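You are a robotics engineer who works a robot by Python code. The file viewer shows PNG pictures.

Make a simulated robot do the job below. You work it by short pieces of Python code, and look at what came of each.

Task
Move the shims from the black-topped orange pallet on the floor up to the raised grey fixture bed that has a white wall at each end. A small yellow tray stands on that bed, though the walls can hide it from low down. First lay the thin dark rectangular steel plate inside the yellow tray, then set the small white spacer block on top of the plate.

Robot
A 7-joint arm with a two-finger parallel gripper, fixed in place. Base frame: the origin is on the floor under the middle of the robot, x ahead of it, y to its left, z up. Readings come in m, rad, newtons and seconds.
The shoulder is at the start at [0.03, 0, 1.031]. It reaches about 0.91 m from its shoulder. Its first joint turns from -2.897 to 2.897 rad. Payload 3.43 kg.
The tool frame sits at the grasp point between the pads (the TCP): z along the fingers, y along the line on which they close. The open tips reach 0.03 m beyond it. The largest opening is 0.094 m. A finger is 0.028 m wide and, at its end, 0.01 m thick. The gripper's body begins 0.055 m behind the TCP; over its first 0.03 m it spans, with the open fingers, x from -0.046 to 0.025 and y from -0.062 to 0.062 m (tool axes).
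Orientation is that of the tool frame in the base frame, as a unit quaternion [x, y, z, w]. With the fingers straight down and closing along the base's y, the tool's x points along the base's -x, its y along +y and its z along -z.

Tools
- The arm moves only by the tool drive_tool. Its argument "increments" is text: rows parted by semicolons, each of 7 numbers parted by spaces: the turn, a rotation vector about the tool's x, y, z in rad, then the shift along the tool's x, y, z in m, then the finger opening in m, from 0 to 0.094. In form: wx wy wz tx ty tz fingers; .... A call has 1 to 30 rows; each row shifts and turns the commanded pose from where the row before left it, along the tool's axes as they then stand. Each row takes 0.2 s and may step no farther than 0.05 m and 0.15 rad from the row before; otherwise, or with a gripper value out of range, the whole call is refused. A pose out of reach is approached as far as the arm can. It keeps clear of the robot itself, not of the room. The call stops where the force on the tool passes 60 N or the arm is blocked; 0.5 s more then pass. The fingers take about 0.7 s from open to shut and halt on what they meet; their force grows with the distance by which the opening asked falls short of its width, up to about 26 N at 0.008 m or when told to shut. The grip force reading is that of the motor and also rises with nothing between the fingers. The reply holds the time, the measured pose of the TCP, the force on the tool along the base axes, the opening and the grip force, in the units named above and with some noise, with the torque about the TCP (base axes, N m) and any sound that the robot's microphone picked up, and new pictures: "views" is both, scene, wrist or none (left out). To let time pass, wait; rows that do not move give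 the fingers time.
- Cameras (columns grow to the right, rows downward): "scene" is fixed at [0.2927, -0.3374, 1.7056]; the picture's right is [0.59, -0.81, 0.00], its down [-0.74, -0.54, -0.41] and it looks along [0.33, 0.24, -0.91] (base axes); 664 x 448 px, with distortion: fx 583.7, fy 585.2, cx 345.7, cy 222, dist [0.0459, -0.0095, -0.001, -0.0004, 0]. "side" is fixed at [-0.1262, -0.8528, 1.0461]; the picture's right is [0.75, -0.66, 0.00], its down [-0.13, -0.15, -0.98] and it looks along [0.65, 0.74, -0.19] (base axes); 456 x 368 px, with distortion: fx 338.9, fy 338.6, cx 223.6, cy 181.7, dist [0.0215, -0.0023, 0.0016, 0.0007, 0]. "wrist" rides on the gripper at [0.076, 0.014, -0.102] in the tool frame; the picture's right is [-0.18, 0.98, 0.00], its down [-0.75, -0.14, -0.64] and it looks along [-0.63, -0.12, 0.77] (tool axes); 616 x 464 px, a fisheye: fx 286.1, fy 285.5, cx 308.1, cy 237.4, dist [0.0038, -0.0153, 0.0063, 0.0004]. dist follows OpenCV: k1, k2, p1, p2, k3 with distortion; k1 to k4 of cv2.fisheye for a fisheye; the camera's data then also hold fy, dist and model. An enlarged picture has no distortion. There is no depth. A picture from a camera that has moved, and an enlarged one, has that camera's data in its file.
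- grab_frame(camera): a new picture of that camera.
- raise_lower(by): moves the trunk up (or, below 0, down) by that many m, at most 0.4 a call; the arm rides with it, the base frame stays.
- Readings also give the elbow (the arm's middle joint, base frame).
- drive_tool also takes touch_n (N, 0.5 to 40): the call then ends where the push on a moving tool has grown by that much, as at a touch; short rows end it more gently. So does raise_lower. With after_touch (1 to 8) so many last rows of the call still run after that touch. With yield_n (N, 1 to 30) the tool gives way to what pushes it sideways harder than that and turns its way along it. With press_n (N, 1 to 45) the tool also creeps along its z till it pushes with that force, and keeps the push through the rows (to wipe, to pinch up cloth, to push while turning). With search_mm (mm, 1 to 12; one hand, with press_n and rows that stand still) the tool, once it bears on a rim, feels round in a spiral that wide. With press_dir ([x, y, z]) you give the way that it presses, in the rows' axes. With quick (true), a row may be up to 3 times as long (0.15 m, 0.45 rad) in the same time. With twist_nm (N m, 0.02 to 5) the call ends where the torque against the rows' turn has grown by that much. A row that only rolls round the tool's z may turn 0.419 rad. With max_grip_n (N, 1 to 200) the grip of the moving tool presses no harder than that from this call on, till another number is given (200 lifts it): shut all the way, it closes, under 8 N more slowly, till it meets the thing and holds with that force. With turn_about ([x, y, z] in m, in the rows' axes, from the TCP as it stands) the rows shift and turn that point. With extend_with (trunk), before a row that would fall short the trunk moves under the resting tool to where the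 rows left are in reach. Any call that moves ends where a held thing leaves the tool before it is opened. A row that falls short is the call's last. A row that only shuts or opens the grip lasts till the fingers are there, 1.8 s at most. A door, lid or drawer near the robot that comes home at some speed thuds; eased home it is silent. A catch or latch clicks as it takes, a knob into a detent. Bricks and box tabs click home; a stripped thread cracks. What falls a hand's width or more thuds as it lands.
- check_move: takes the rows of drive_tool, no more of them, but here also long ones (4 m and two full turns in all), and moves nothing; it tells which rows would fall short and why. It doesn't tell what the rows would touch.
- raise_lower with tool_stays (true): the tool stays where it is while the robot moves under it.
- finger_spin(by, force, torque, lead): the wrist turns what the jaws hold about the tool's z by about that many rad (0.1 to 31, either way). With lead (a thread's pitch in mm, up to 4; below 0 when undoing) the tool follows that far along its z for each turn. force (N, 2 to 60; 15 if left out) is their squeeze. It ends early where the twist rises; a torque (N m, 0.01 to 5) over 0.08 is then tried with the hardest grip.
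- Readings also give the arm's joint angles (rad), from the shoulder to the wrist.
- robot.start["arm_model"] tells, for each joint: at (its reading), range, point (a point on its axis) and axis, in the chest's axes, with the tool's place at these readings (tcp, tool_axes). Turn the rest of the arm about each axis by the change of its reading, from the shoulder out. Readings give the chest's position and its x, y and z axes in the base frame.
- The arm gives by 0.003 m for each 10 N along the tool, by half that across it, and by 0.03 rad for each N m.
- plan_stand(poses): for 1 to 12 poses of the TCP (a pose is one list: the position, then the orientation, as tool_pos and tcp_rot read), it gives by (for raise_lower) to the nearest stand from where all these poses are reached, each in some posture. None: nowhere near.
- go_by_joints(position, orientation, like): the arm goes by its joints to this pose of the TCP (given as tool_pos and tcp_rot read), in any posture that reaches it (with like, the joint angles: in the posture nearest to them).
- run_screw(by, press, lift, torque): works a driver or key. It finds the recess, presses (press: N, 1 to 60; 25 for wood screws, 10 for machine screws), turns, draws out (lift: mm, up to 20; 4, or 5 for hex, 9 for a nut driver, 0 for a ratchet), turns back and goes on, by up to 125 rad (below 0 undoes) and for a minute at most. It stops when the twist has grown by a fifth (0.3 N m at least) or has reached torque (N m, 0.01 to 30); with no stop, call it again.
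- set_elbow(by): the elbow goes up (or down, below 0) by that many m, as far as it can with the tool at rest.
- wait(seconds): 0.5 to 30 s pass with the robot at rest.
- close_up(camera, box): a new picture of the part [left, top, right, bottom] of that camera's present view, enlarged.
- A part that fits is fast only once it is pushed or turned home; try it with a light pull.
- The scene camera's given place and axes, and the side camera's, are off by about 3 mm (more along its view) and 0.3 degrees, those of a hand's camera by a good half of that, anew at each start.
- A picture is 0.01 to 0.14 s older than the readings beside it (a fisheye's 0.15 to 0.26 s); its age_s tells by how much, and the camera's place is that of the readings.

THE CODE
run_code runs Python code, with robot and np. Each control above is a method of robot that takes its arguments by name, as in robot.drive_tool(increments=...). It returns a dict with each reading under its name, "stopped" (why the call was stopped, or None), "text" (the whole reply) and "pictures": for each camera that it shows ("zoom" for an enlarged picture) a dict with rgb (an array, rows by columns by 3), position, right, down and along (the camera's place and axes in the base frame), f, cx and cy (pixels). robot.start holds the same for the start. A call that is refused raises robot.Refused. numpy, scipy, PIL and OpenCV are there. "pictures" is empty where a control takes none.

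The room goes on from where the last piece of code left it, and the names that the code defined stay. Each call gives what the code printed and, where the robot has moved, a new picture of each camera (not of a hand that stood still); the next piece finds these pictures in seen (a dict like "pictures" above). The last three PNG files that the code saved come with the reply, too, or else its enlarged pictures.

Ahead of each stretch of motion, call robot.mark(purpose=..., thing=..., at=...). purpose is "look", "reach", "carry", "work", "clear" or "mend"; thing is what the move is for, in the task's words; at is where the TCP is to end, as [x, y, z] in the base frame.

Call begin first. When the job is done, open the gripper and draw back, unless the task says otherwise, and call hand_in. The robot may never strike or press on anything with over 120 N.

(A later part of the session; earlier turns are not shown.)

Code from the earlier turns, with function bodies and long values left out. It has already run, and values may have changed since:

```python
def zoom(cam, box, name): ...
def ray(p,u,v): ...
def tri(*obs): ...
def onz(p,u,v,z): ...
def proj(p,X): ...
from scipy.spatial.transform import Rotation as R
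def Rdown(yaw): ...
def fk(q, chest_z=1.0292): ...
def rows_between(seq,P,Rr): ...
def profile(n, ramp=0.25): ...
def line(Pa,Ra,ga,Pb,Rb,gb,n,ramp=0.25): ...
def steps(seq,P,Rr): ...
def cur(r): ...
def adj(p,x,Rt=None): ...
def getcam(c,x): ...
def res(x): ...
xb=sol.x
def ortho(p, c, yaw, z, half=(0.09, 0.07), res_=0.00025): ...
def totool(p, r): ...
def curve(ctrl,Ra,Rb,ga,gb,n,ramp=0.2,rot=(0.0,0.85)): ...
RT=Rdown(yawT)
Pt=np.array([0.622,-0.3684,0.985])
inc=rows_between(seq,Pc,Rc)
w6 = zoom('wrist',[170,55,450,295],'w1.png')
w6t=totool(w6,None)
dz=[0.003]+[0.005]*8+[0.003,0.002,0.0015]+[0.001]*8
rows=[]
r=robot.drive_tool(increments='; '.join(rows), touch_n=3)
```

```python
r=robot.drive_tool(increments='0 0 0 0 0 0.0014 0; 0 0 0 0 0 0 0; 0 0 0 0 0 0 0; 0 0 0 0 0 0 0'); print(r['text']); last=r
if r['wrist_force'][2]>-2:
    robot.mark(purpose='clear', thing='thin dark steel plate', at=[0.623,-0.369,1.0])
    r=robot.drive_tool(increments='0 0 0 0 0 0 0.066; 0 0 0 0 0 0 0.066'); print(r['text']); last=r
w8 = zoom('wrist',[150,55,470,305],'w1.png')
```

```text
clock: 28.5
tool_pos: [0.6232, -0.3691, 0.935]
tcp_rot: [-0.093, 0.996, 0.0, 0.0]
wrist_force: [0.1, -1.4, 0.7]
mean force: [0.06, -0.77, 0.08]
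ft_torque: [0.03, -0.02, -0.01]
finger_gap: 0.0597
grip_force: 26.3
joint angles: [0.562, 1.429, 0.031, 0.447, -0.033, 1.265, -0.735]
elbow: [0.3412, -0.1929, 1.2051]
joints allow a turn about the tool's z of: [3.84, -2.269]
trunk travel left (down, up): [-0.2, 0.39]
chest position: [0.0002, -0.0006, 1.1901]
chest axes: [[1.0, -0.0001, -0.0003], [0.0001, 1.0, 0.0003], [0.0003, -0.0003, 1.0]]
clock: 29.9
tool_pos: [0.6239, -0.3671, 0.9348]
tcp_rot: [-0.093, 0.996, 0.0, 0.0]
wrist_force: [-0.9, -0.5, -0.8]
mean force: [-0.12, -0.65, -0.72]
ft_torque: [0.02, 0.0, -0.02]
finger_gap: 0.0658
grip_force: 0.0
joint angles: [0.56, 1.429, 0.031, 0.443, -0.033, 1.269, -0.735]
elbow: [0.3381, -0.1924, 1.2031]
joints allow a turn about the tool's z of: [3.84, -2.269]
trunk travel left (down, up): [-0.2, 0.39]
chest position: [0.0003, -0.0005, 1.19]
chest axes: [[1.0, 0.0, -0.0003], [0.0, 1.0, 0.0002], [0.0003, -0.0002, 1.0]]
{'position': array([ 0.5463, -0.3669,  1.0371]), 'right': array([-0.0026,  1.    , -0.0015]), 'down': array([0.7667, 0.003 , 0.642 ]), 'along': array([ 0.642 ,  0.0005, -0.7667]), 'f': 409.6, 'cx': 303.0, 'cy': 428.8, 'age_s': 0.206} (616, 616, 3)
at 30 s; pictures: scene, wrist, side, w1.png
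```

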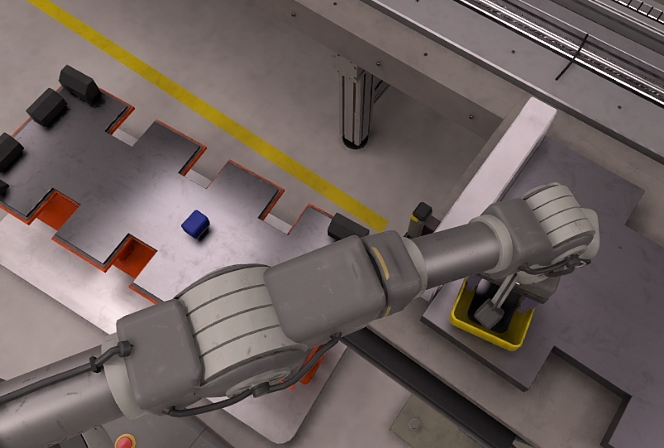

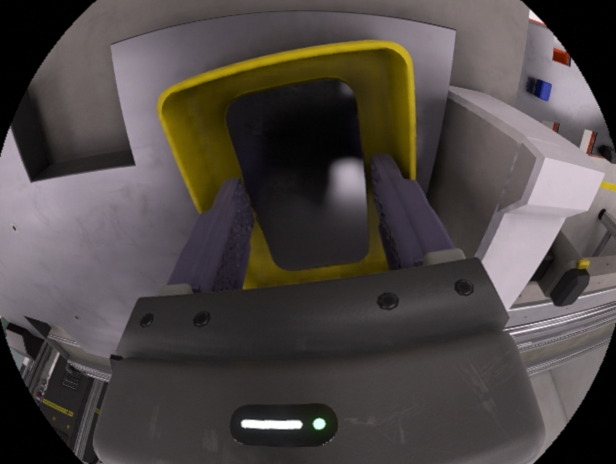

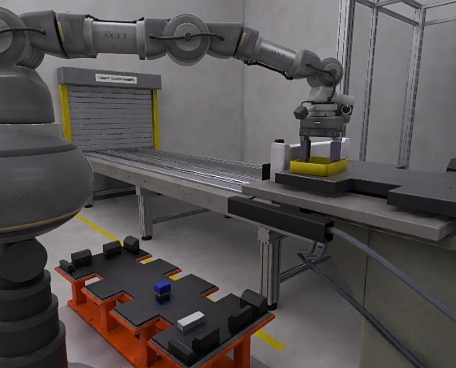

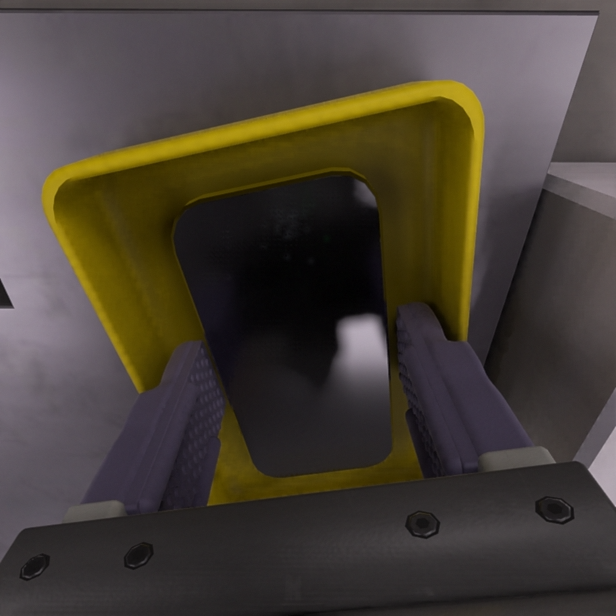

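```python
Pc=np.array([0.6236,-0.3685,0.9347]); Rc=R.from_quat([-0.093,0.996,0,0])
P1=Pc+[0,0,0.055]
seq=line(Pc,Rc,0.066,P1,Rc,0.066,5,0.5)
r=robot.drive_tool(increments=rows_between(seq,Pc,Rc)); print(r['text']); last=r; Pc=P1
if r['stopped'] is None:
    Pt=np.array([0.5325,0.0817,0.59]); RB=Rdown(0)
    seq=curve([Pc,[0.6236,-0.3685,1.085],[0.59,-0.22,1.09],[0.54,0.04,1.08],[0.5325,0.0817,0.85],Pt],Rc,RB,0.066,0.066,25,ramp=0.18,rot=(0.1,0.9))
    print(steps(seq,Pc,Rc))
    inc=rows_between(seq,Pc,Rc)
    robot.mark(purpose='reach', thing='small white spacer block', at=[0.5325,0.0817,0.318])
    r=robot.drive_tool(increments=inc); print(r['text']); last=r; Pc=Pt; Rc=RB
    if r['stopped'] is None and np.linalg.norm(np.array(r['tool_pos'])-Pt)<0.01:
        r=robot.raise_lower(by=-0.2); print(r['text']); last=r; Pc=Pt-[0,0,0.2]
w9 = zoom('wrist',[205,70,415,240],'w1.png')
s9 = zoom('scene',[435,225,565,360],'w2.png')
```

```text
clock: 31.8
tool_pos: [0.6232, -0.3688, 0.9887]
tcp_rot: [-0.093, 0.996, 0.0, 0.0]
wrist_force: [0.6, -0.1, -0.2]
ft_torque: [0.01, 0.0, -0.03]
finger_gap: 0.0658
grip_force: 0.2
joint angles: [0.562, 1.333, 0.031, 0.487, -0.031, 1.323, -0.735]
elbow: [0.334, -0.1908, 1.2372]
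joints allow a turn about the tool's z of: [3.84, -2.269]
trunk travel left (down, up): [-0.2, 0.39]
chest position: [0.0003, -0.0005, 1.19]
chest axes: [[1.0, 0.0, -0.0003], [0.0, 1.0, 0.0002], [0.0003, -0.0002, 1.0]]
(np.float64(0.04532995366796943), 0.01602821258140166)
clock: 37.3
tool_pos: [0.5293, 0.0828, 0.5866]
tcp_rot: [-0.002, 1.0, 0.0, 0.002]
wrist_force: [0.2, -0.3, 0.7]
ft_torque: [0.0, -0.01, 0.02]
finger_gap: 0.0658
grip_force: 0.1
joint angles: [-0.166, 1.735, -0.005, 1.049, 0.017, 0.356, 0.147]
elbow: [0.3761, 0.0577, 1.0944]
joints allow a turn about the tool's z of: [3.491, -3.84]
trunk travel left (down, up): [-0.2, 0.39]
chest position: [0.0002, -0.0002, 1.1901]
chest axes: [[1.0, 0.0, -0.0003], [0.0, 1.0, -0.0001], [0.0003, 0.0001, 1.0]]
clock: 40.4
tool_pos: [0.5309, 0.0812, 0.386]
tcp_rot: [-0.002, 1.0, 0.0, 0.002]
wrist_force: [0.5, 0.0, -0.7]
ft_torque: [-0.01, -0.01, -0.02]
finger_gap: 0.0658
grip_force: 0.0
joint angles: [-0.168, 1.733, -0.012, 1.051, 0.038, 0.354, 0.131]
elbow: [0.3771, 0.0598, 0.8944]
trunk travel left (down, up): [0.0, 0.59]
chest position: [0.0002, 0.0, 0.9899]
chest axes: [[1.0, 0.0, -0.0003], [0.0, 1.0, -0.0001], [0.0003, 0.0001, 1.0]]
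{'position': array([0.4543, 0.0967, 0.4889]), 'right': array([0.1813, 0.9834, 0.0015]), 'down': array([ 0.7529, -0.1398,  0.643 ]), 'along': array([ 0.6326, -0.1154, -0.7658]), 'f': 699.8, 'cx': 301.6, 'cy': 550.9, 'age_s': 0.212} (616, 616, 3)
{'position': array([ 0.2927, -0.3374,  1.7056]), 'right': array([ 0.5859, -0.8104,  0.    ]), 'down': array([-0.7402, -0.5352, -0.4071]), 'along': array([ 0.3299,  0.2386, -0.9134]), 'f': 1942.2, 'cx': -179.0, 'cy': -10.0, 'age_s': 0.12} (447, 664, 3)
at 40 s; pictures: scene, wrist, side, w1.png, w2.png
```

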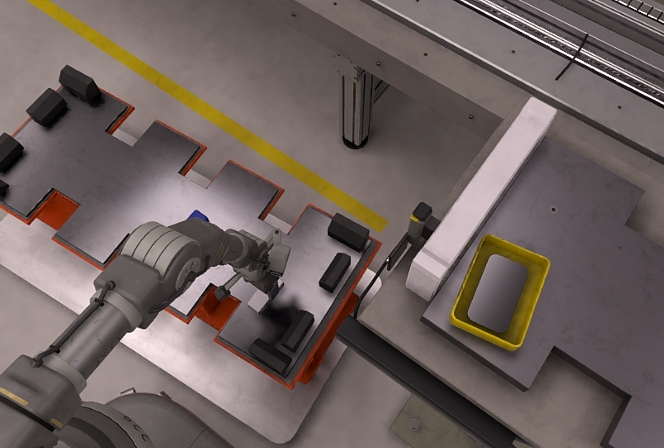

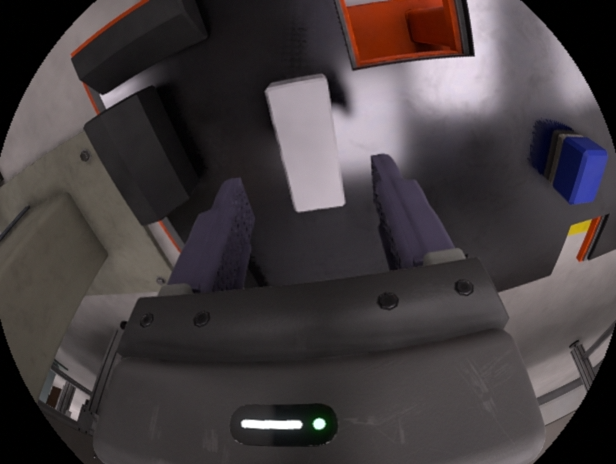

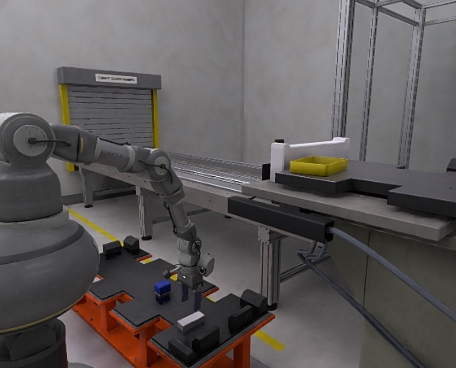

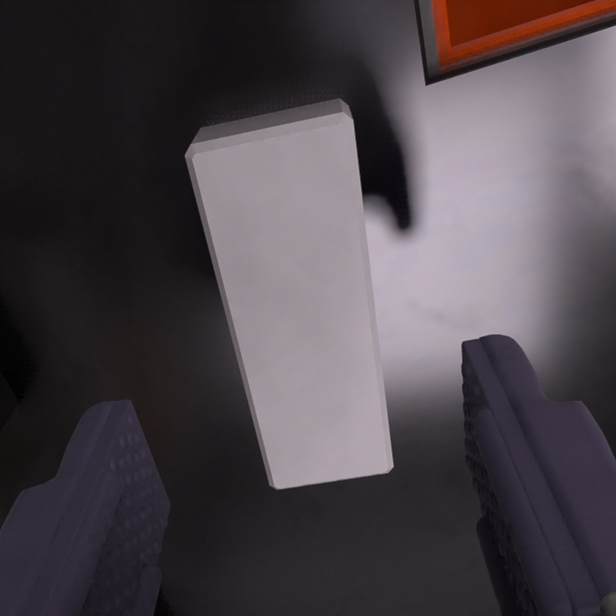

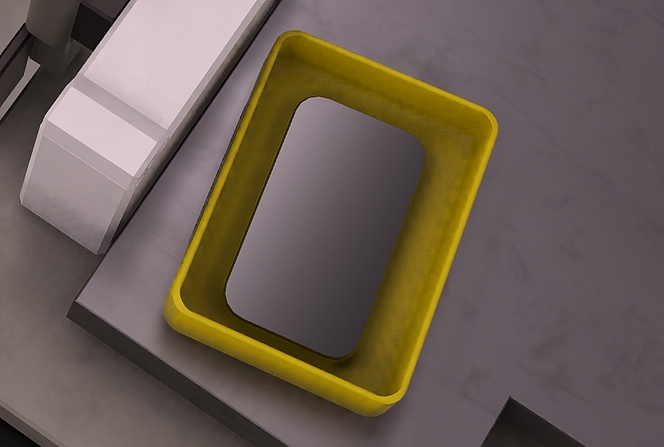

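```python
w9t=totool(w9,None)
B=np.array([onz(w9t,u,v,0.3865-0.304) for u,v in [(195,155),(347,123),(388,472),(277,487)]]); print(B.T,B.mean(0))
Bw=np.array([onz(w9,u,v,0.304) for u,v in [(195,155),(347,123),(388,472),(277,487)]]); print(Bw.T,Bw.mean(0))
Pc=np.array([0.5305,0.082,0.3865]); Rc=R.from_quat([-0.002,1,0,0.002])
Pt=np.array([0.532,0.0817,0.319])
seq=line(Pc,Rc,0.066,Pt,Rdown(0),0.052,8,0.4)
inc=rows_between(seq,Pc,Rc)
print(robot.check_move(increments=inc)['text'])
```

```text
[[ 0.0473  0.0472 -0.0488 -0.048 ]
 [-0.0167  0.019   0.0182 -0.0172]
 [ 0.0825  0.0825  0.0825  0.0825]] [-0.0006  0.0008  0.0825]
[[0.4836 0.4837 0.5801 0.5793]
 [0.0662 0.1021 0.1015 0.0659]
 [0.304  0.304  0.304  0.304 ]] [0.5317 0.0839 0.304 ]
every row is in reach
at 40 s; pictures: scene, wrist, side
```

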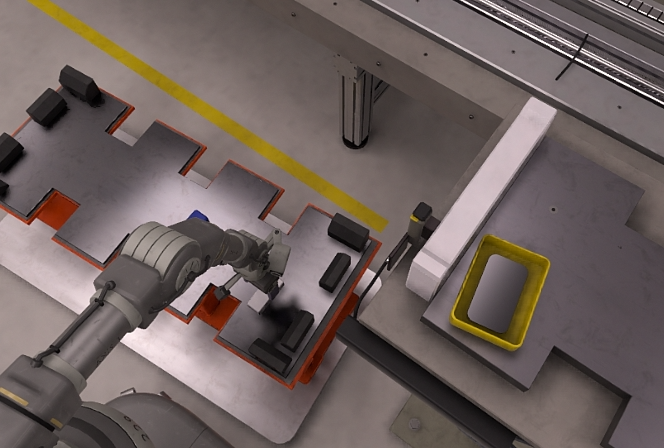

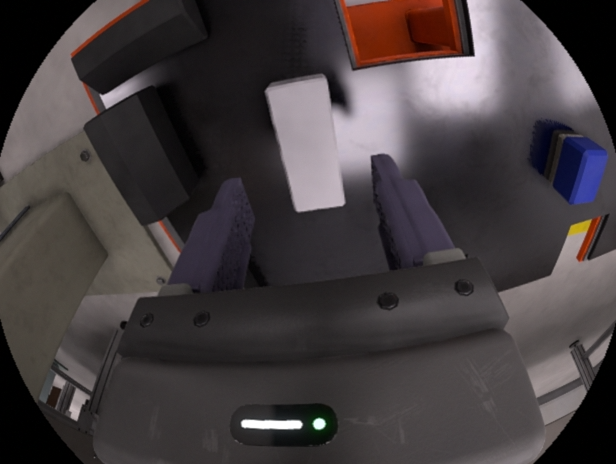

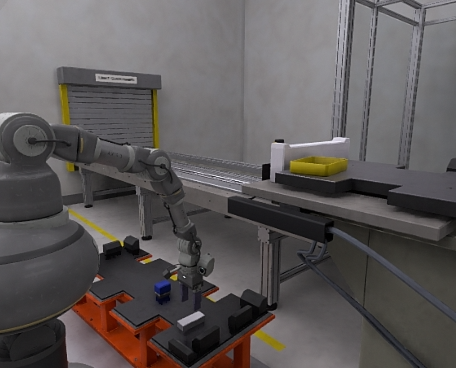

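```python
Pt=np.array([0.532,0.0827,0.319])
seq=line(Pc,Rc,0.066,Pt,Rdown(0),0.054,8,0.4)
r=robot.drive_tool(increments=rows_between(seq,Pc,Rc)); print(r['text']); last=r; Pc=Pt; Rc=Rdown(0)
if r['stopped'] is None and np.linalg.norm(np.array(r['tool_pos'])-Pt)<0.005 and abs(r['wrist_force'][2])<3:
    r=robot.drive_tool(increments='0 0 0 0 0 0 0; 0 0 0 0 0 0 0; 0 0 0 0 0 0 0'); print(r['text']); last=r
w10 = zoom('wrist',[180,80,440,300],'w1.png')
d10 = zoom('side',[165,290,220,340],'w2.png')
```

```text
clock: 42.8
tool_pos: [0.5328, 0.0824, 0.3326]
tcp_rot: [0.004, 1.0, -0.017, -0.003]
wrist_force: [-7.6, -1.1, 37.8]
ft_torque: [-1.08, 0.36, -0.17]
finger_gap: 0.0531
grip_force: 1.1
joint angles: [-0.199, 1.972, -0.054, 0.677, 0.038, 0.506, 0.192]
elbow: [0.3452, 0.0623, 0.8145]
joints allow a turn about the tool's z of: [3.142, -3.491]
trunk travel left (down, up): [0.0, 0.59]
chest position: [-0.0021, -0.0012, 0.9904]
chest axes: [[1.0, -0.0002, 0.0022], [0.0002, 1.0, 0.0002], [-0.0022, -0.0002, 1.0]]
{'position': array([0.4579, 0.103 , 0.435 ]), 'right': array([ 0.1921,  0.9808, -0.0337]), 'down': array([ 0.7561, -0.126 ,  0.6423]), 'along': array([ 0.6257, -0.1488, -0.7658]), 'f': 557.4, 'cx': 302.5, 'cy': 428.1, 'age_s': 0.207} (616, 616, 3)
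{'position': array([-0.1262, -0.8528,  1.0461]), 'right': array([ 0.7523, -0.6589,  0.    ]), 'down': array([-0.1279, -0.146 , -0.981 ]), 'along': array([ 0.6463,  0.738 , -0.1941]), 'f': 2552.3, 'cx': 461.3, 'cy': -813.0, 'age_s': 0.123} (373, 456, 3)
at 43 s; pictures: scene, wrist, side, w1.png, w2.png
```

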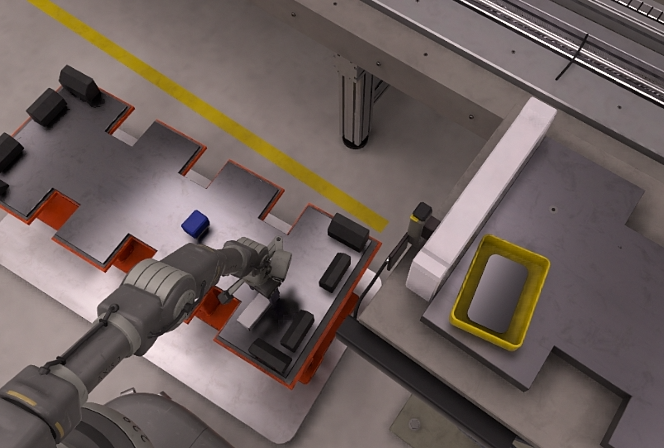

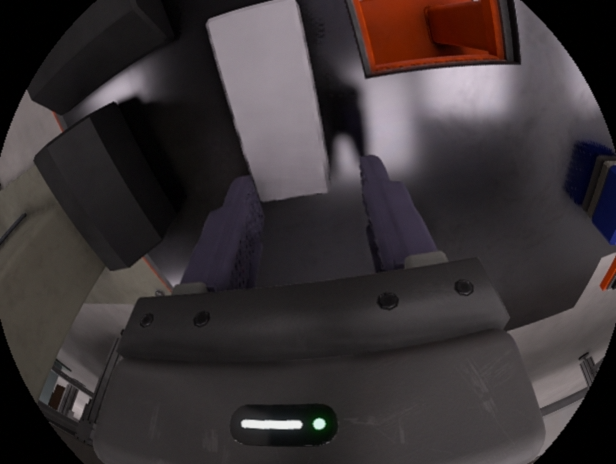

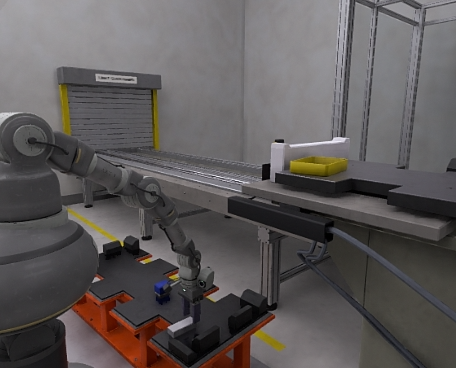

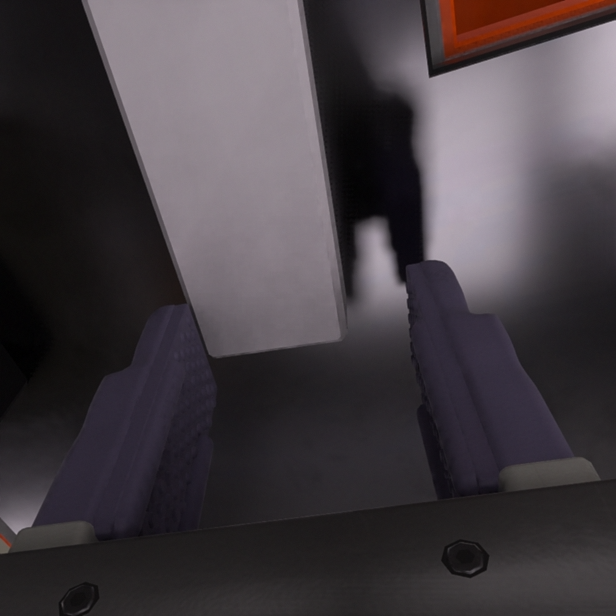

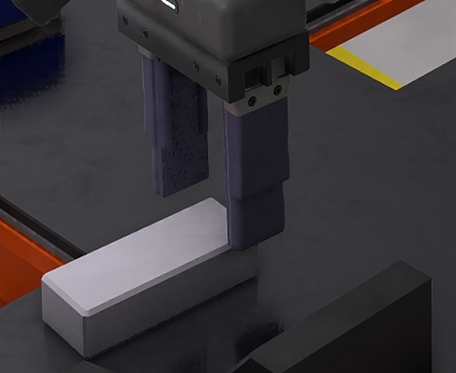

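```python
robot.mark(purpose='mend', thing='small white spacer block', at=[0.532,0.0827,0.352])
Pt=np.array([0.532,0.0827,0.352])
seq=line(Pc,Rc,0.054,Pt,Rc,0.054,5,0.4)
r=robot.drive_tool(increments=rows_between(seq,Pc,Rc)); print(r['text']); last=r; Pc=Pt
w11 = zoom('wrist',[170,0,430,230],'w1.png')
d11 = zoom('side',[155,290,220,350],'w2.png')
s11 = zoom('scene',[205,265,305,355],'w3.png')
```

```text
clock: 45.0
tool_pos: [0.5312, 0.0818, 0.3521]
tcp_rot: [0.0, 1.0, -0.001, 0.002]
wrist_force: [0.1, 0.5, -1.0]
ft_torque: [0.01, 0.03, -0.01]
finger_gap: 0.0529
grip_force: 0.1
joint angles: [-0.173, 1.866, -0.019, 0.857, 0.04, 0.417, 0.143]
elbow: [0.3627, 0.0589, 0.8487]
joints allow a turn about the tool's z of: [3.316, -3.665]
trunk travel left (down, up): [0.0, 0.59]
chest position: [0.0001, 0.0001, 0.9899]
chest axes: [[1.0, 0.0, -0.0003], [0.0, 1.0, 0.0], [0.0003, 0.0, 1.0]]
{'position': array([0.4561, 0.0971, 0.4545]), 'right': array([0.184 , 0.9829, 0.0002]), 'down': array([ 0.7529, -0.141 ,  0.6429]), 'along': array([ 0.6319, -0.1181, -0.766 ]), 'f': 457.1, 'cx': 331.6, 'cy': 599.5, 'age_s': 0.216} (616, 616, 3)
{'position': array([-0.1262, -0.8528,  1.0461]), 'right': array([ 0.7523, -0.6589,  0.    ]), 'down': array([-0.1279, -0.146 , -0.981 ]), 'along': array([ 0.6463,  0.738 , -0.1941]), 'f': 2129.2, 'cx': 454.0, 'cy': -678.2, 'age_s': 0.065} (373, 456, 3)
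{'position': array([ 0.2927, -0.3374,  1.7056]), 'right': array([ 0.5859, -0.8104,  0.    ]), 'down': array([-0.7402, -0.5352, -0.4071]), 'along': array([ 0.3299,  0.2386, -0.9134]), 'f': 2911.5, 'cx': 782.9, 'cy': -213.7, 'age_s': 0.09} (447, 664, 3)
at 45 s; pictures: scene, wrist, side, w1.png, w2.png, w3.png
```

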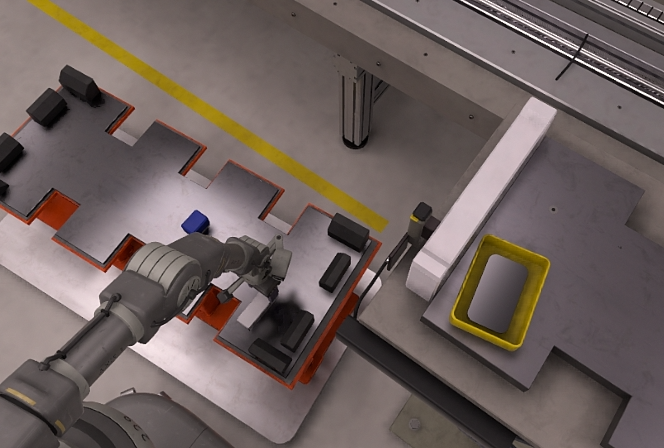

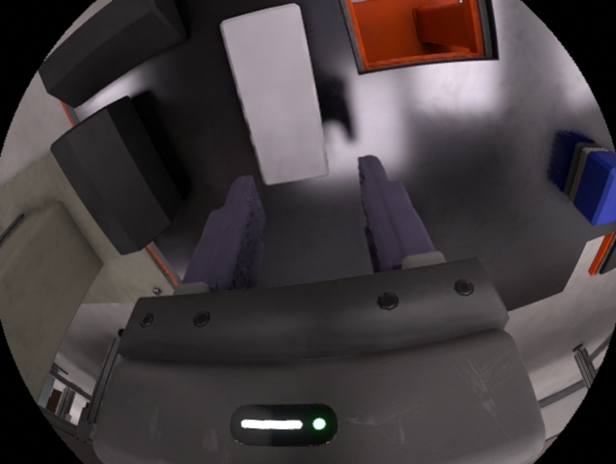

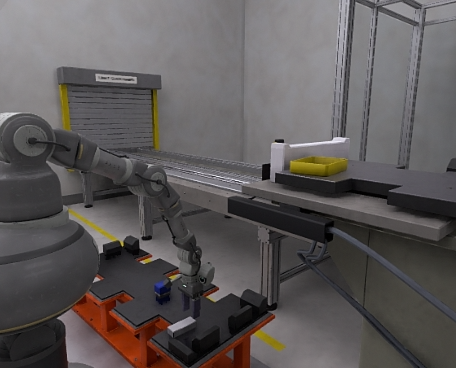

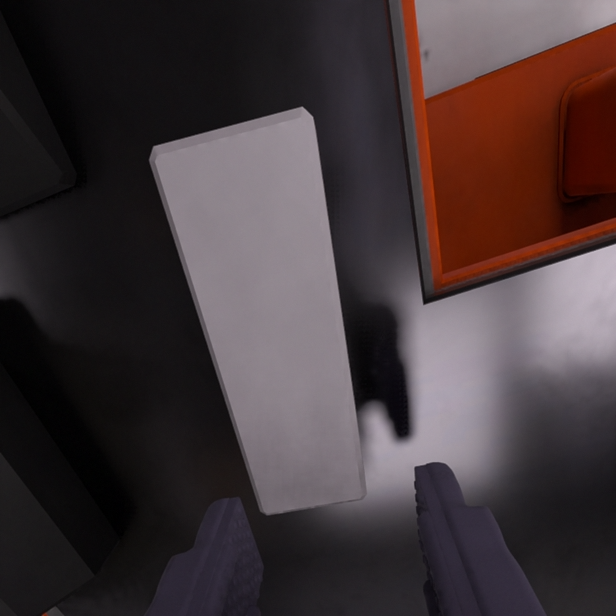

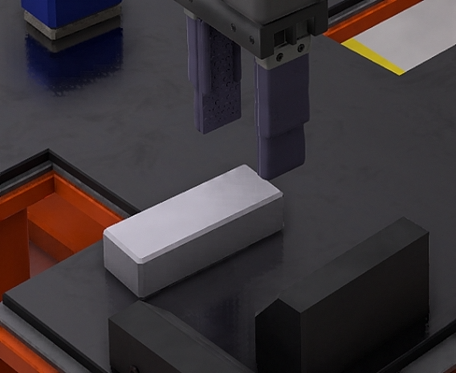

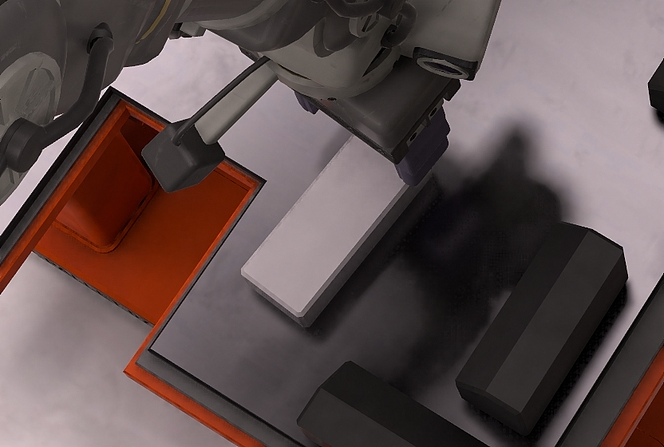

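```python
px=[(158,162),(307,118),(361,497),(266,513)]
w11t=totool(w11,None)
B=np.array([onz(w11t,u,v,0.352-0.304) for u,v in px]); print(B.T,B.mean(0))
Bw=np.array([onz(w11,u,v,0.304) for u,v in px]); print(Bw.T,Bw.mean(0))
ax=(Bw[2]+Bw[3]-Bw[0]-Bw[1]); yawB=np.arctan2(ax[1],ax[0]); print(np.degrees(yawB))
dA=adj(d11,xb[6:12]); print(np.array([onz(dA,u,v,0.304) for u,v in [(141,258),(106,230),(245,165),(280,192)]]).mean(0))
cB=Bw.mean(0)[:2]*0.5+0.5*(Pc+Rc.apply(B.mean(0)))[:2]+[0.0007,-0.0003]; print(cB)
Pt=np.array([cB[0],cB[1],0.343]); RB=Rdown(yawB)
seq=curve([Pc,[cB[0]+0.01,cB[1],0.353],[cB[0],cB[1],0.351],Pt],Rc,RB,0.054,0.07,6,ramp=0.4)
inc=rows_between(seq,Pc,Rc)
print(robot.check_move(increments=inc+'; 0 0 0 0 0 0.024 0.07')['text'])
```

```text
[[ 0.0935  0.0941 -0.0019 -0.0018]
 [-0.0248  0.0116  0.0102 -0.0253]
 [ 0.048   0.048   0.048   0.048 ]] [ 0.046  -0.0071  0.048 ]
[[0.4388 0.4383 0.5346 0.5346]
 [0.0583 0.0948 0.0933 0.0577]
 [0.304  0.304  0.304  0.304 ]] [0.4866 0.076  0.304 ]
-0.621792780092571
[0.4865 0.0734 0.304 ]
[0.487  0.0755]
every row is in reach
at 45 s; pictures: scene, wrist, side
```

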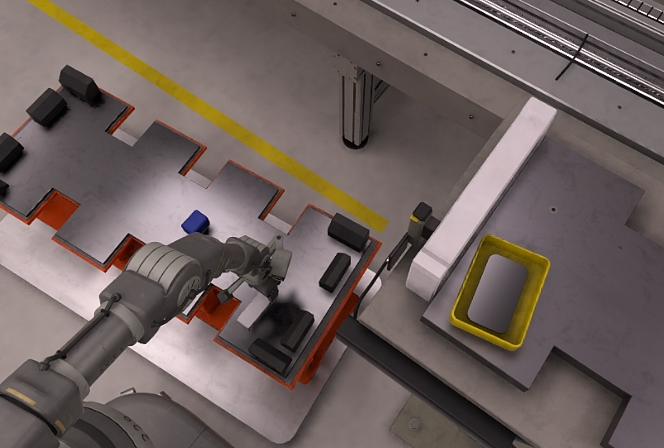

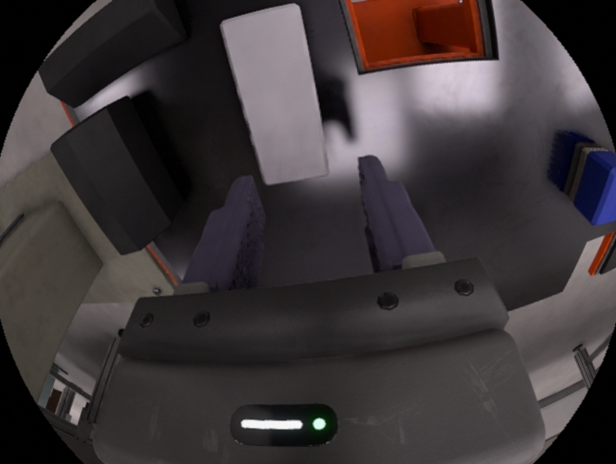

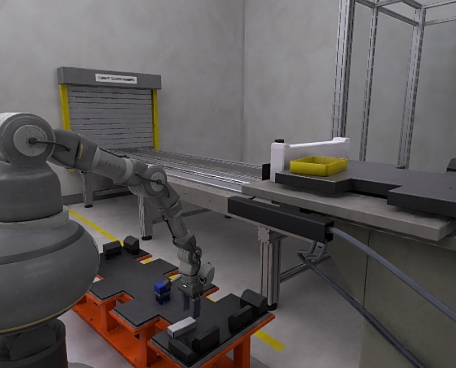

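```python
Pt=np.array([0.487,0.0752,0.319])
robot.mark(purpose='reach', thing='small white spacer block', at=[float(x) for x in Pt])
seq=curve([Pc,[0.495,0.0752,0.353],[0.487,0.0752,0.350],Pt],Rc,RB,0.054,0.07,17,ramp=0.15,rot=(0,0.35))
seq=[(p,q,0.062 if i==0 else 0.07) for i,(p,q,g) in enumerate(seq)]
r=robot.drive_tool(increments=rows_between(seq,Pc,Rc), touch_n=5); print(r['text']); last=r; Pc=Pt; Rc=RB
w12 = zoom('wrist',[170,55,450,295],'w1.png')
d12 = zoom('side',[155,290,220,350],'w2.png')
```

```text
clock: 48.9
tool_pos: [0.4866, 0.0751, 0.3197]
tcp_rot: [0.006, 1.0, 0.0, 0.0]
wrist_force: [-1.3, -0.8, 0.4]
ft_torque: [-0.03, 0.04, -0.01]
finger_gap: 0.0698
grip_force: 0.0
joint angles: [-0.175, 1.902, -0.016, 0.955, 0.045, 0.284, 0.145]
elbow: [0.3581, 0.0601, 0.8404]
joints allow a turn about the tool's z of: [3.491, -3.84]
trunk travel left (down, up): [0.0, 0.59]
chest position: [0.0001, 0.0001, 0.9899]
chest axes: [[1.0, 0.0, -0.0003], [0.0, 1.0, 0.0], [0.0003, 0.0, 1.0]]
{'position': array([0.4108, 0.0921, 0.4209]), 'right': array([ 0.1933,  0.9811, -0.0006]), 'down': array([ 0.7518, -0.1476,  0.6426]), 'along': array([ 0.6303, -0.1246, -0.7663]), 'f': 485.7, 'cx': 302.7, 'cy': 455.2, 'age_s': 0.222} (616, 616, 3)
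{'position': array([-0.1262, -0.8528,  1.0461]), 'right': array([ 0.7523, -0.6589,  0.    ]), 'down': array([-0.1279, -0.146 , -0.981 ]), 'along': array([ 0.6463,  0.738 , -0.1941]), 'f': 2129.2, 'cx': 454.0, 'cy': -678.2, 'age_s': 0.104} (373, 456, 3)
at 49 s; pictures: scene, wrist, side, w1.png, w2.png
```

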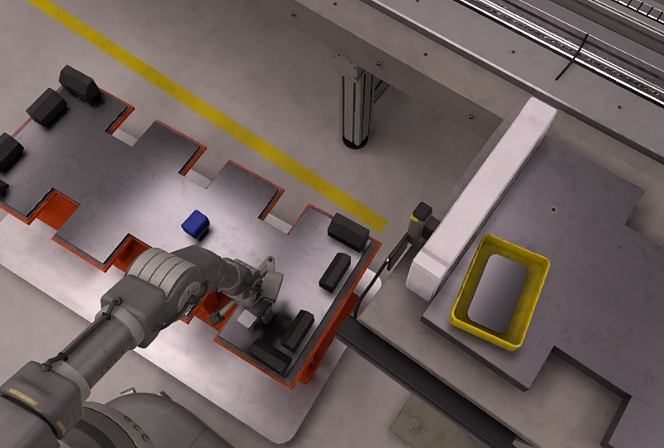

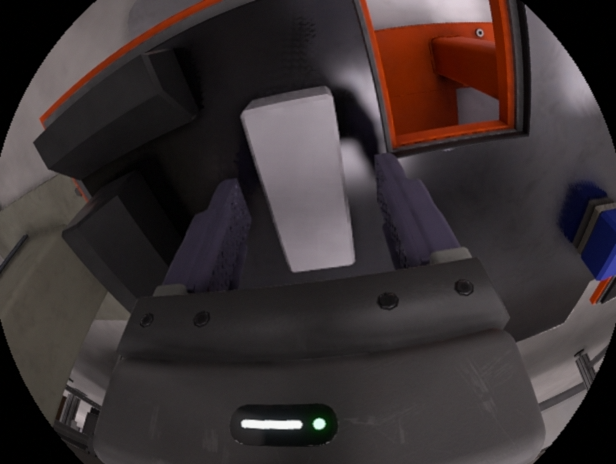

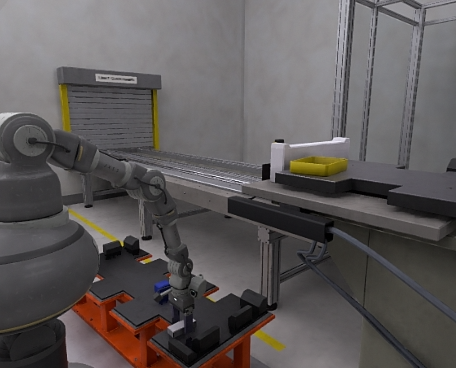

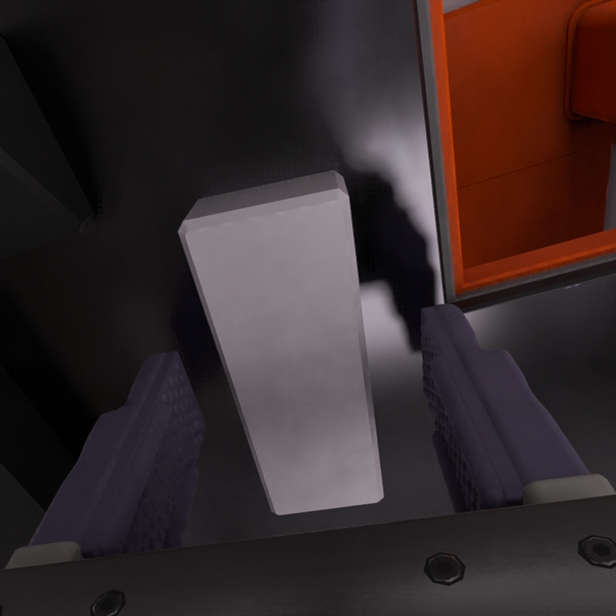

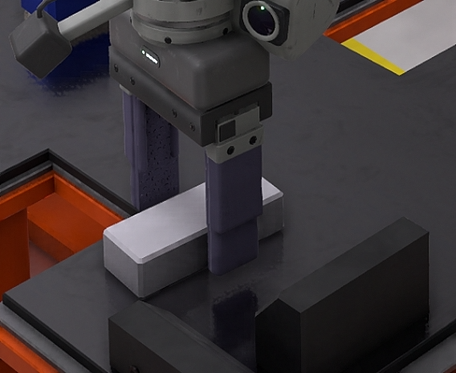

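```python
r=robot.drive_tool(increments='0 0 0 0 0 0 0; 0 0 0 0 0 0 0'); print(r['text']); last=r
w13 = zoom('wrist',[170,55,450,295],'w0.png')
if 0.035<r['finger_gap']<0.043 and r['grip_force']>15:
    robot.mark(purpose='carry', thing='small white spacer block', at=[0.622,-0.369,0.951])
    Pt=Pc+[0,0,0.07]
    seq=line(Pc,Rc,0,Pt,Rc,0,6,0.5)
    r=robot.drive_tool(increments=rows_between(seq,Pc,Rc)); print(r['text']); last=r; Pc=Pt
    if r['stopped'] is None and r['finger_gap']>0.035:
        r=robot.raise_lower(by=0.2); print(r['text']); last=r; Pc=Pt+[0,0,0.2]
w14 = zoom('wrist',[170,55,450,295],'w1.png')
s14 = zoom('scene',[435,225,565,360],'w2.png')
```

```text
clock: 50.2
tool_pos: [0.4869, 0.0752, 0.3192]
tcp_rot: [0.006, 1.0, 0.0, 0.0]
wrist_force: [-0.6, 0.5, 1.2]
mean force: [-0.04, -0.01, 0.83]
ft_torque: [0.01, 0.14, 0.02]
finger_gap: 0.0394
grip_force: 25.5
joint angles: [-0.175, 1.904, -0.016, 0.949, 0.045, 0.286, 0.145]
elbow: [0.3558, 0.0572, 0.837]
joints allow a turn about the tool's z of: [3.491, -3.84]
trunk travel left (down, up): [0.0, 0.59]
chest position: [0.0, 0.0001, 0.9899]
chest axes: [[1.0, 0.0, -0.0002], [0.0, 1.0, 0.0], [0.0002, 0.0, 1.0]]
{'position': array([0.411 , 0.0923, 0.4205]), 'right': array([ 0.1934,  0.9811, -0.0008]), 'down': array([ 0.752 , -0.1476,  0.6424]), 'along': array([ 0.6302, -0.1248, -0.7664]), 'f': 485.7, 'cx': 302.7, 'cy': 455.2, 'age_s': 0.2} (616, 616, 3)
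clock: 52.0
tool_pos: [0.4861, 0.0757, 0.3898]
tcp_rot: [0.006, 1.0, 0.0, 0.0]
wrist_force: [-0.9, -0.5, -2.0]
ft_torque: [0.0, -0.01, 0.02]
finger_gap: 0.0394
grip_force: 26.3
joint angles: [-0.171, 1.67, -0.01, 1.269, 0.044, 0.202, 0.138]
elbow: [0.3846, 0.0601, 0.9143]
joints allow a turn about the tool's z of: [3.665, -4.014]
trunk travel left (down, up): [0.0, 0.59]
chest position: [0.0001, 0.0001, 0.9899]
chest axes: [[1.0, 0.0, -0.0003], [0.0, 1.0, -0.0001], [0.0003, 0.0001, 1.0]]
clock: 54.6
tool_pos: [0.4861, 0.075, 0.5883]
tcp_rot: [0.006, 1.0, 0.0, 0.0]
wrist_force: [-0.2, 0.8, -1.3]
ft_torque: [0.03, -0.04, 0.02]
finger_gap: 0.0394
grip_force: 26.0
joint angles: [-0.168, 1.67, -0.005, 1.267, 0.021, 0.202, 0.157]
elbow: [0.3839, 0.0634, 1.1115]
trunk travel left (down, up): [-0.2, 0.39]
chest position: [-0.0004, -0.0004, 1.189]
chest axes: [[1.0, 0.0, -0.0003], [0.0, 1.0, 0.0], [0.0003, 0.0, 1.0]]
{'position': array([0.4111, 0.0906, 0.6914]), 'right': array([ 0.1932,  0.9812, -0.0017]), 'down': array([ 0.7517, -0.1469,  0.643 ]), 'along': array([ 0.6306, -0.1255, -0.7659]), 'f': 485.7, 'cx': 302.7, 'cy': 455.2, 'age_s': 0.204} (616, 616, 3)
{'position': array([ 0.2927, -0.3374,  1.7056]), 'right': array([ 0.5859, -0.8104,  0.    ]), 'down': array([-0.7402, -0.5352, -0.4071]), 'along': array([ 0.3299,  0.2386, -0.9134]), 'f': 1942.2, 'cx': -179.0, 'cy': -10.0, 'age_s': 0.079} (447, 664, 3)
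at 55 s; pictures: scene, wrist, side, w0.png, w1.png, w2.png
```

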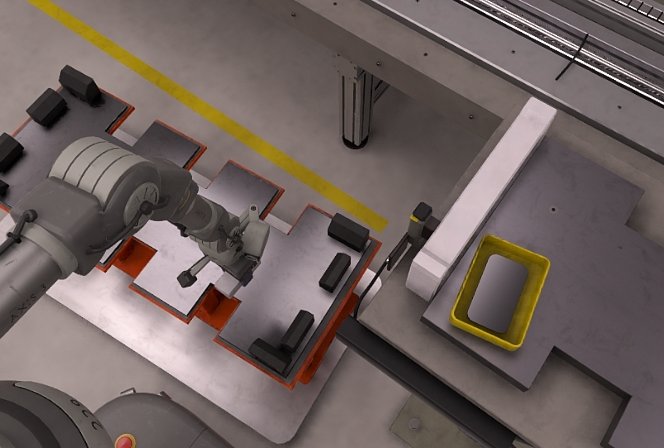

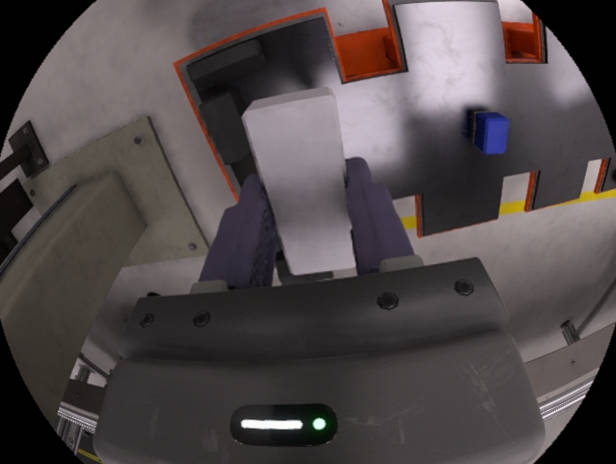

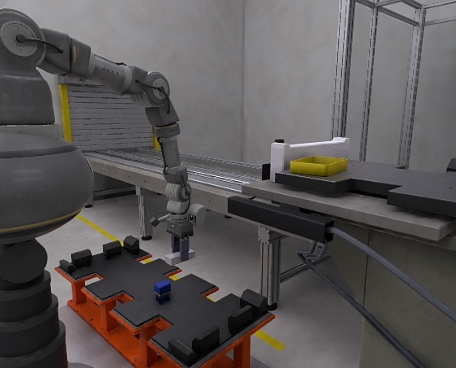

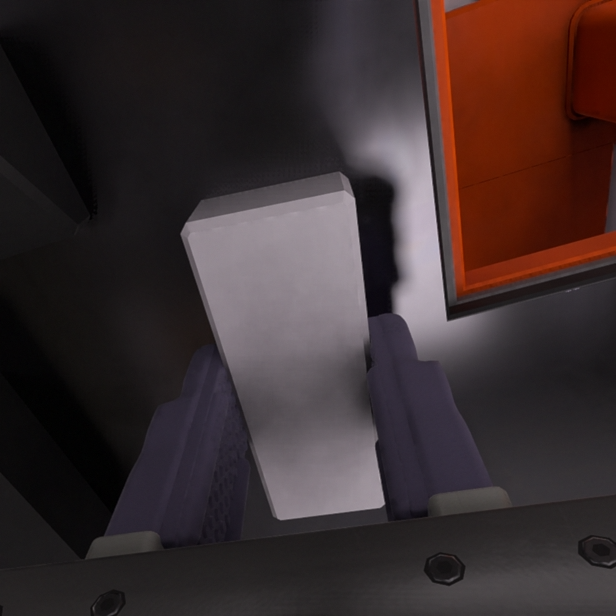

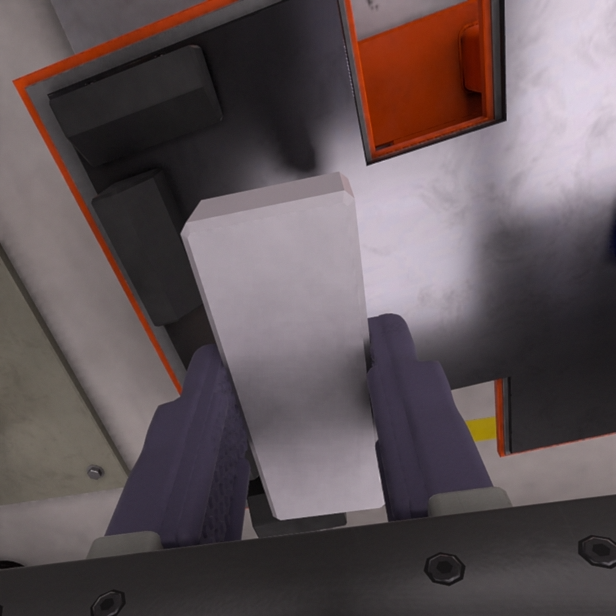

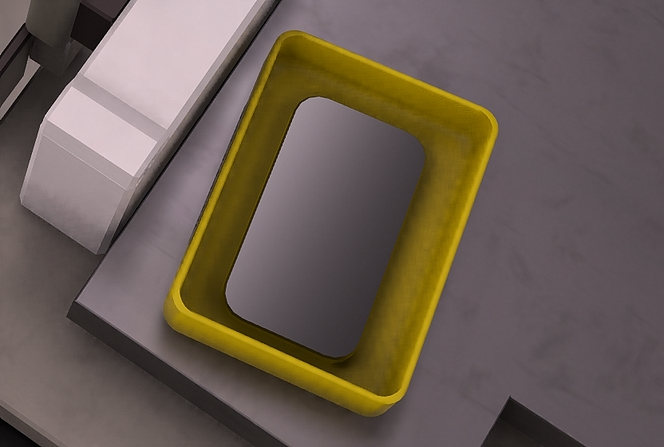

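```python
w14t=totool(w14,None)
B=np.array([onz(w14t,u,v,0.0148) for u,v in [(191,234),(349,198),(380,507),(277,518)]]); print(B.T,B.mean(0))
Pc=np.array([0.4864,0.0753,0.589])
RT=Rdown(np.radians(10.6)); Pt=np.array([0.6222,-0.3688,0.99])
seq=curve([Pc,[0.49,0.075,0.85],[0.52,0.04,1.09],[0.585,-0.22,1.10],[Pt[0],Pt[1],1.095],Pt],Rc,RT,0,0,28,rot=(0.1,0.85))
print(steps(seq,Pc,Rc))
inc=rows_between(seq,Pc,Rc)
t=robot.check_move(increments=inc)['text']; print(t)
if 'every row' in t:
    r=robot.drive_tool(increments=inc); print(r['text']); last=r; Pc=Pt; Rc=RT
    w15 = zoom('wrist',[170,55,450,295],'w1.png')
    d15 = zoom('side',[270,105,370,190],'w2.png')
```

```text
[[ 0.049   0.0498 -0.0476 -0.0465]
 [-0.0169  0.0193  0.0179 -0.0181]
 [ 0.0148  0.0148  0.0148  0.0148]] [0.0012 0.0005 0.0148]
(np.float64(0.04198179063505726), 0.016333558552756165)
every row is in reach
clock: 60.7
tool_pos: [0.6223, -0.3691, 0.9906]
tcp_rot: [-0.093, 0.996, -0.001, -0.002]
wrist_force: [0.2, -0.1, -1.5]
ft_torque: [0.0, 0.01, 0.0]
finger_gap: 0.0394
grip_force: 25.8
joint angles: [0.56, 1.321, 0.021, 0.499, -0.026, 1.323, -0.733]
elbow: [0.3345, -0.1907, 1.2424]
joints allow a turn about the tool's z of: [3.84, -2.269]
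trunk travel left (down, up): [-0.2, 0.39]
chest position: [-0.0003, -0.0008, 1.1885]
chest axes: [[1.0, 0.0, -0.0004], [0.0, 1.0, 0.0002], [0.0004, -0.0002, 1.0]]
{'position': array([ 0.5447, -0.3672,  1.0918]), 'right': array([ 0.0004,  1.    , -0.0022]), 'down': array([0.7706, 0.001 , 0.6374]), 'along': array([ 0.6374, -0.0019, -0.7706]), 'f': 485.7, 'cx': 302.7, 'cy': 455.2, 'age_s': 0.209} (616, 616, 3)
{'position': array([-0.1262, -0.8528,  1.0461]), 'right': array([ 0.7523, -0.6589,  0.    ]), 'down': array([-0.1279, -0.146 , -0.981 ]), 'along': array([ 0.6463,  0.738 , -0.1941]), 'f': 1484.6, 'cx': -192.8, 'cy': 336.1, 'age_s': 0.092} (373, 456, 3)
at 61 s; pictures: scene, wrist, side, w1.png, w2.png
```

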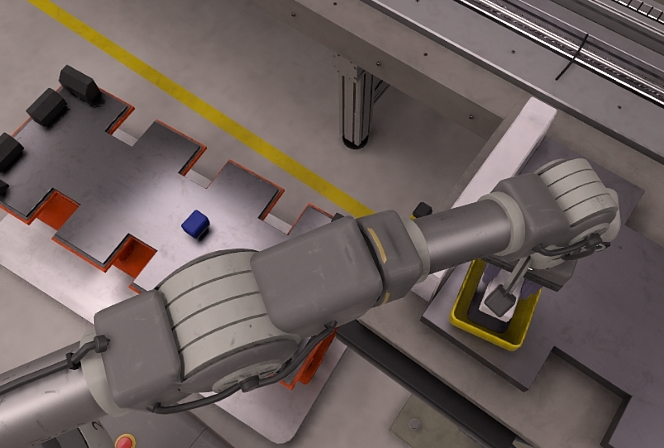

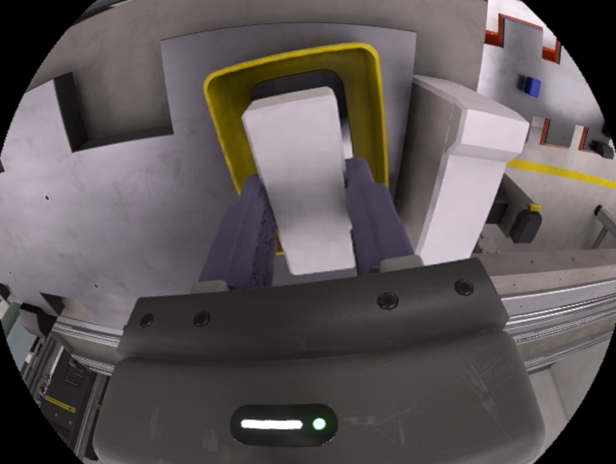

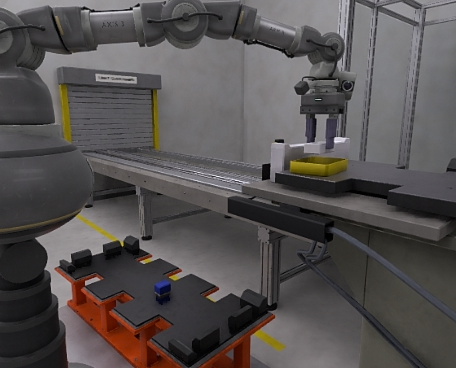

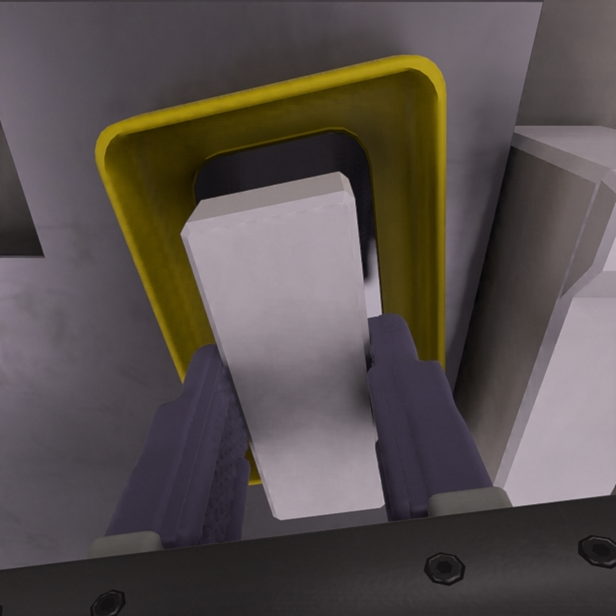

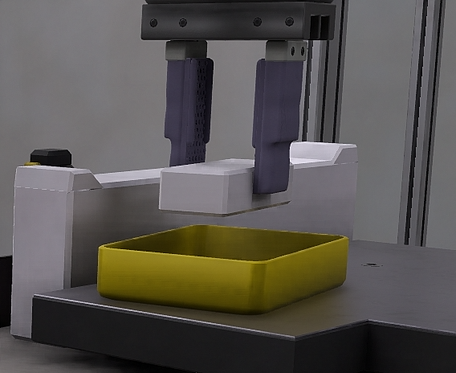

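```python
w15t=totool(w15,None)
E=np.array([onz(w15t,u,v,0.0795) for u,v in [(220,155),(330,131),(369,168),(382,310),(195,195)]]); print(E.T)
dx=E[:2,0].mean()-0.0553-0.0012; dy=(E[2,1]+E[4,1])/2-0.0005; print(dx,dy)
assert abs(dx)<0.006 and abs(dy)<0.004
dz=[0.003]+[0.005]*5+[0.004,0.003,0.002]+[0.001]*9
rows=[]
for i,d in enumerate(dz):
    k=0.25 if i<4 else 0
    rows.append('0 0 0 %.5f %.5f %.5f 0'%(dx*k,dy*k,d))
rows+=['0 0 0 0 0 0 0']*3
r=robot.drive_tool(increments='; '.join(rows), touch_n=3, after_touch=3); print(r['text']); last=r
w16 = zoom('wrist',[150,55,470,305],'w1.png')
d16 = zoom('side',[270,105,370,190],'w2.png')
```

```text
[[ 0.0553  0.0552  0.0429 -0.0063  0.0457]
 [-0.017   0.0187  0.0297  0.03   -0.0286]
 [ 0.0795  0.0795  0.0795  0.0795  0.0795]]
-0.0012618200304347143 5.640667739189144e-05
clock: 64.8
tool_pos: [0.6238, -0.3705, 0.9528]
tcp_rot: [-0.093, 0.996, 0.0, -0.002]
wrist_force: [0.0, -0.1, -1.7]
mean force: [0.18, -0.08, -1.22]
ft_torque: [-0.03, 0.02, 0.03]
finger_gap: 0.0394
grip_force: 26.1
joint angles: [0.56, 1.405, 0.023, 0.436, -0.024, 1.3, -0.735]
elbow: [0.341, -0.193, 1.2132]
joints allow a turn about the tool's z of: [3.84, -2.269]
a touch in row 15; it went on from row 19
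trunk travel left (down, up): [-0.198, 0.392]
chest position: [-0.0003, -0.0008, 1.1885]
chest axes: [[1.0, 0.0, -0.0004], [0.0, 1.0, 0.0002], [0.0004, -0.0002, 1.0]]
{'position': array([ 0.5467, -0.3685,  1.0542]), 'right': array([-0.0013,  1.    , -0.0012]), 'down': array([0.7676, 0.0018, 0.6409]), 'along': array([ 0.6409, -0.0002, -0.7676]), 'f': 409.6, 'cx': 303.0, 'cy': 428.8, 'age_s': 0.194} (616, 616, 3)
{'position': array([-0.1262, -0.8528,  1.0461]), 'right': array([ 0.7523, -0.6589,  0.    ]), 'down': array([-0.1279, -0.146 , -0.981 ]), 'along': array([ 0.6463,  0.738 , -0.1941]), 'f': 1484.6, 'cx': -192.8, 'cy': 336.1, 'age_s': 0.111} (373, 456, 3)
at 65 s; pictures: scene, wrist, side, w1.png, w2.png
```

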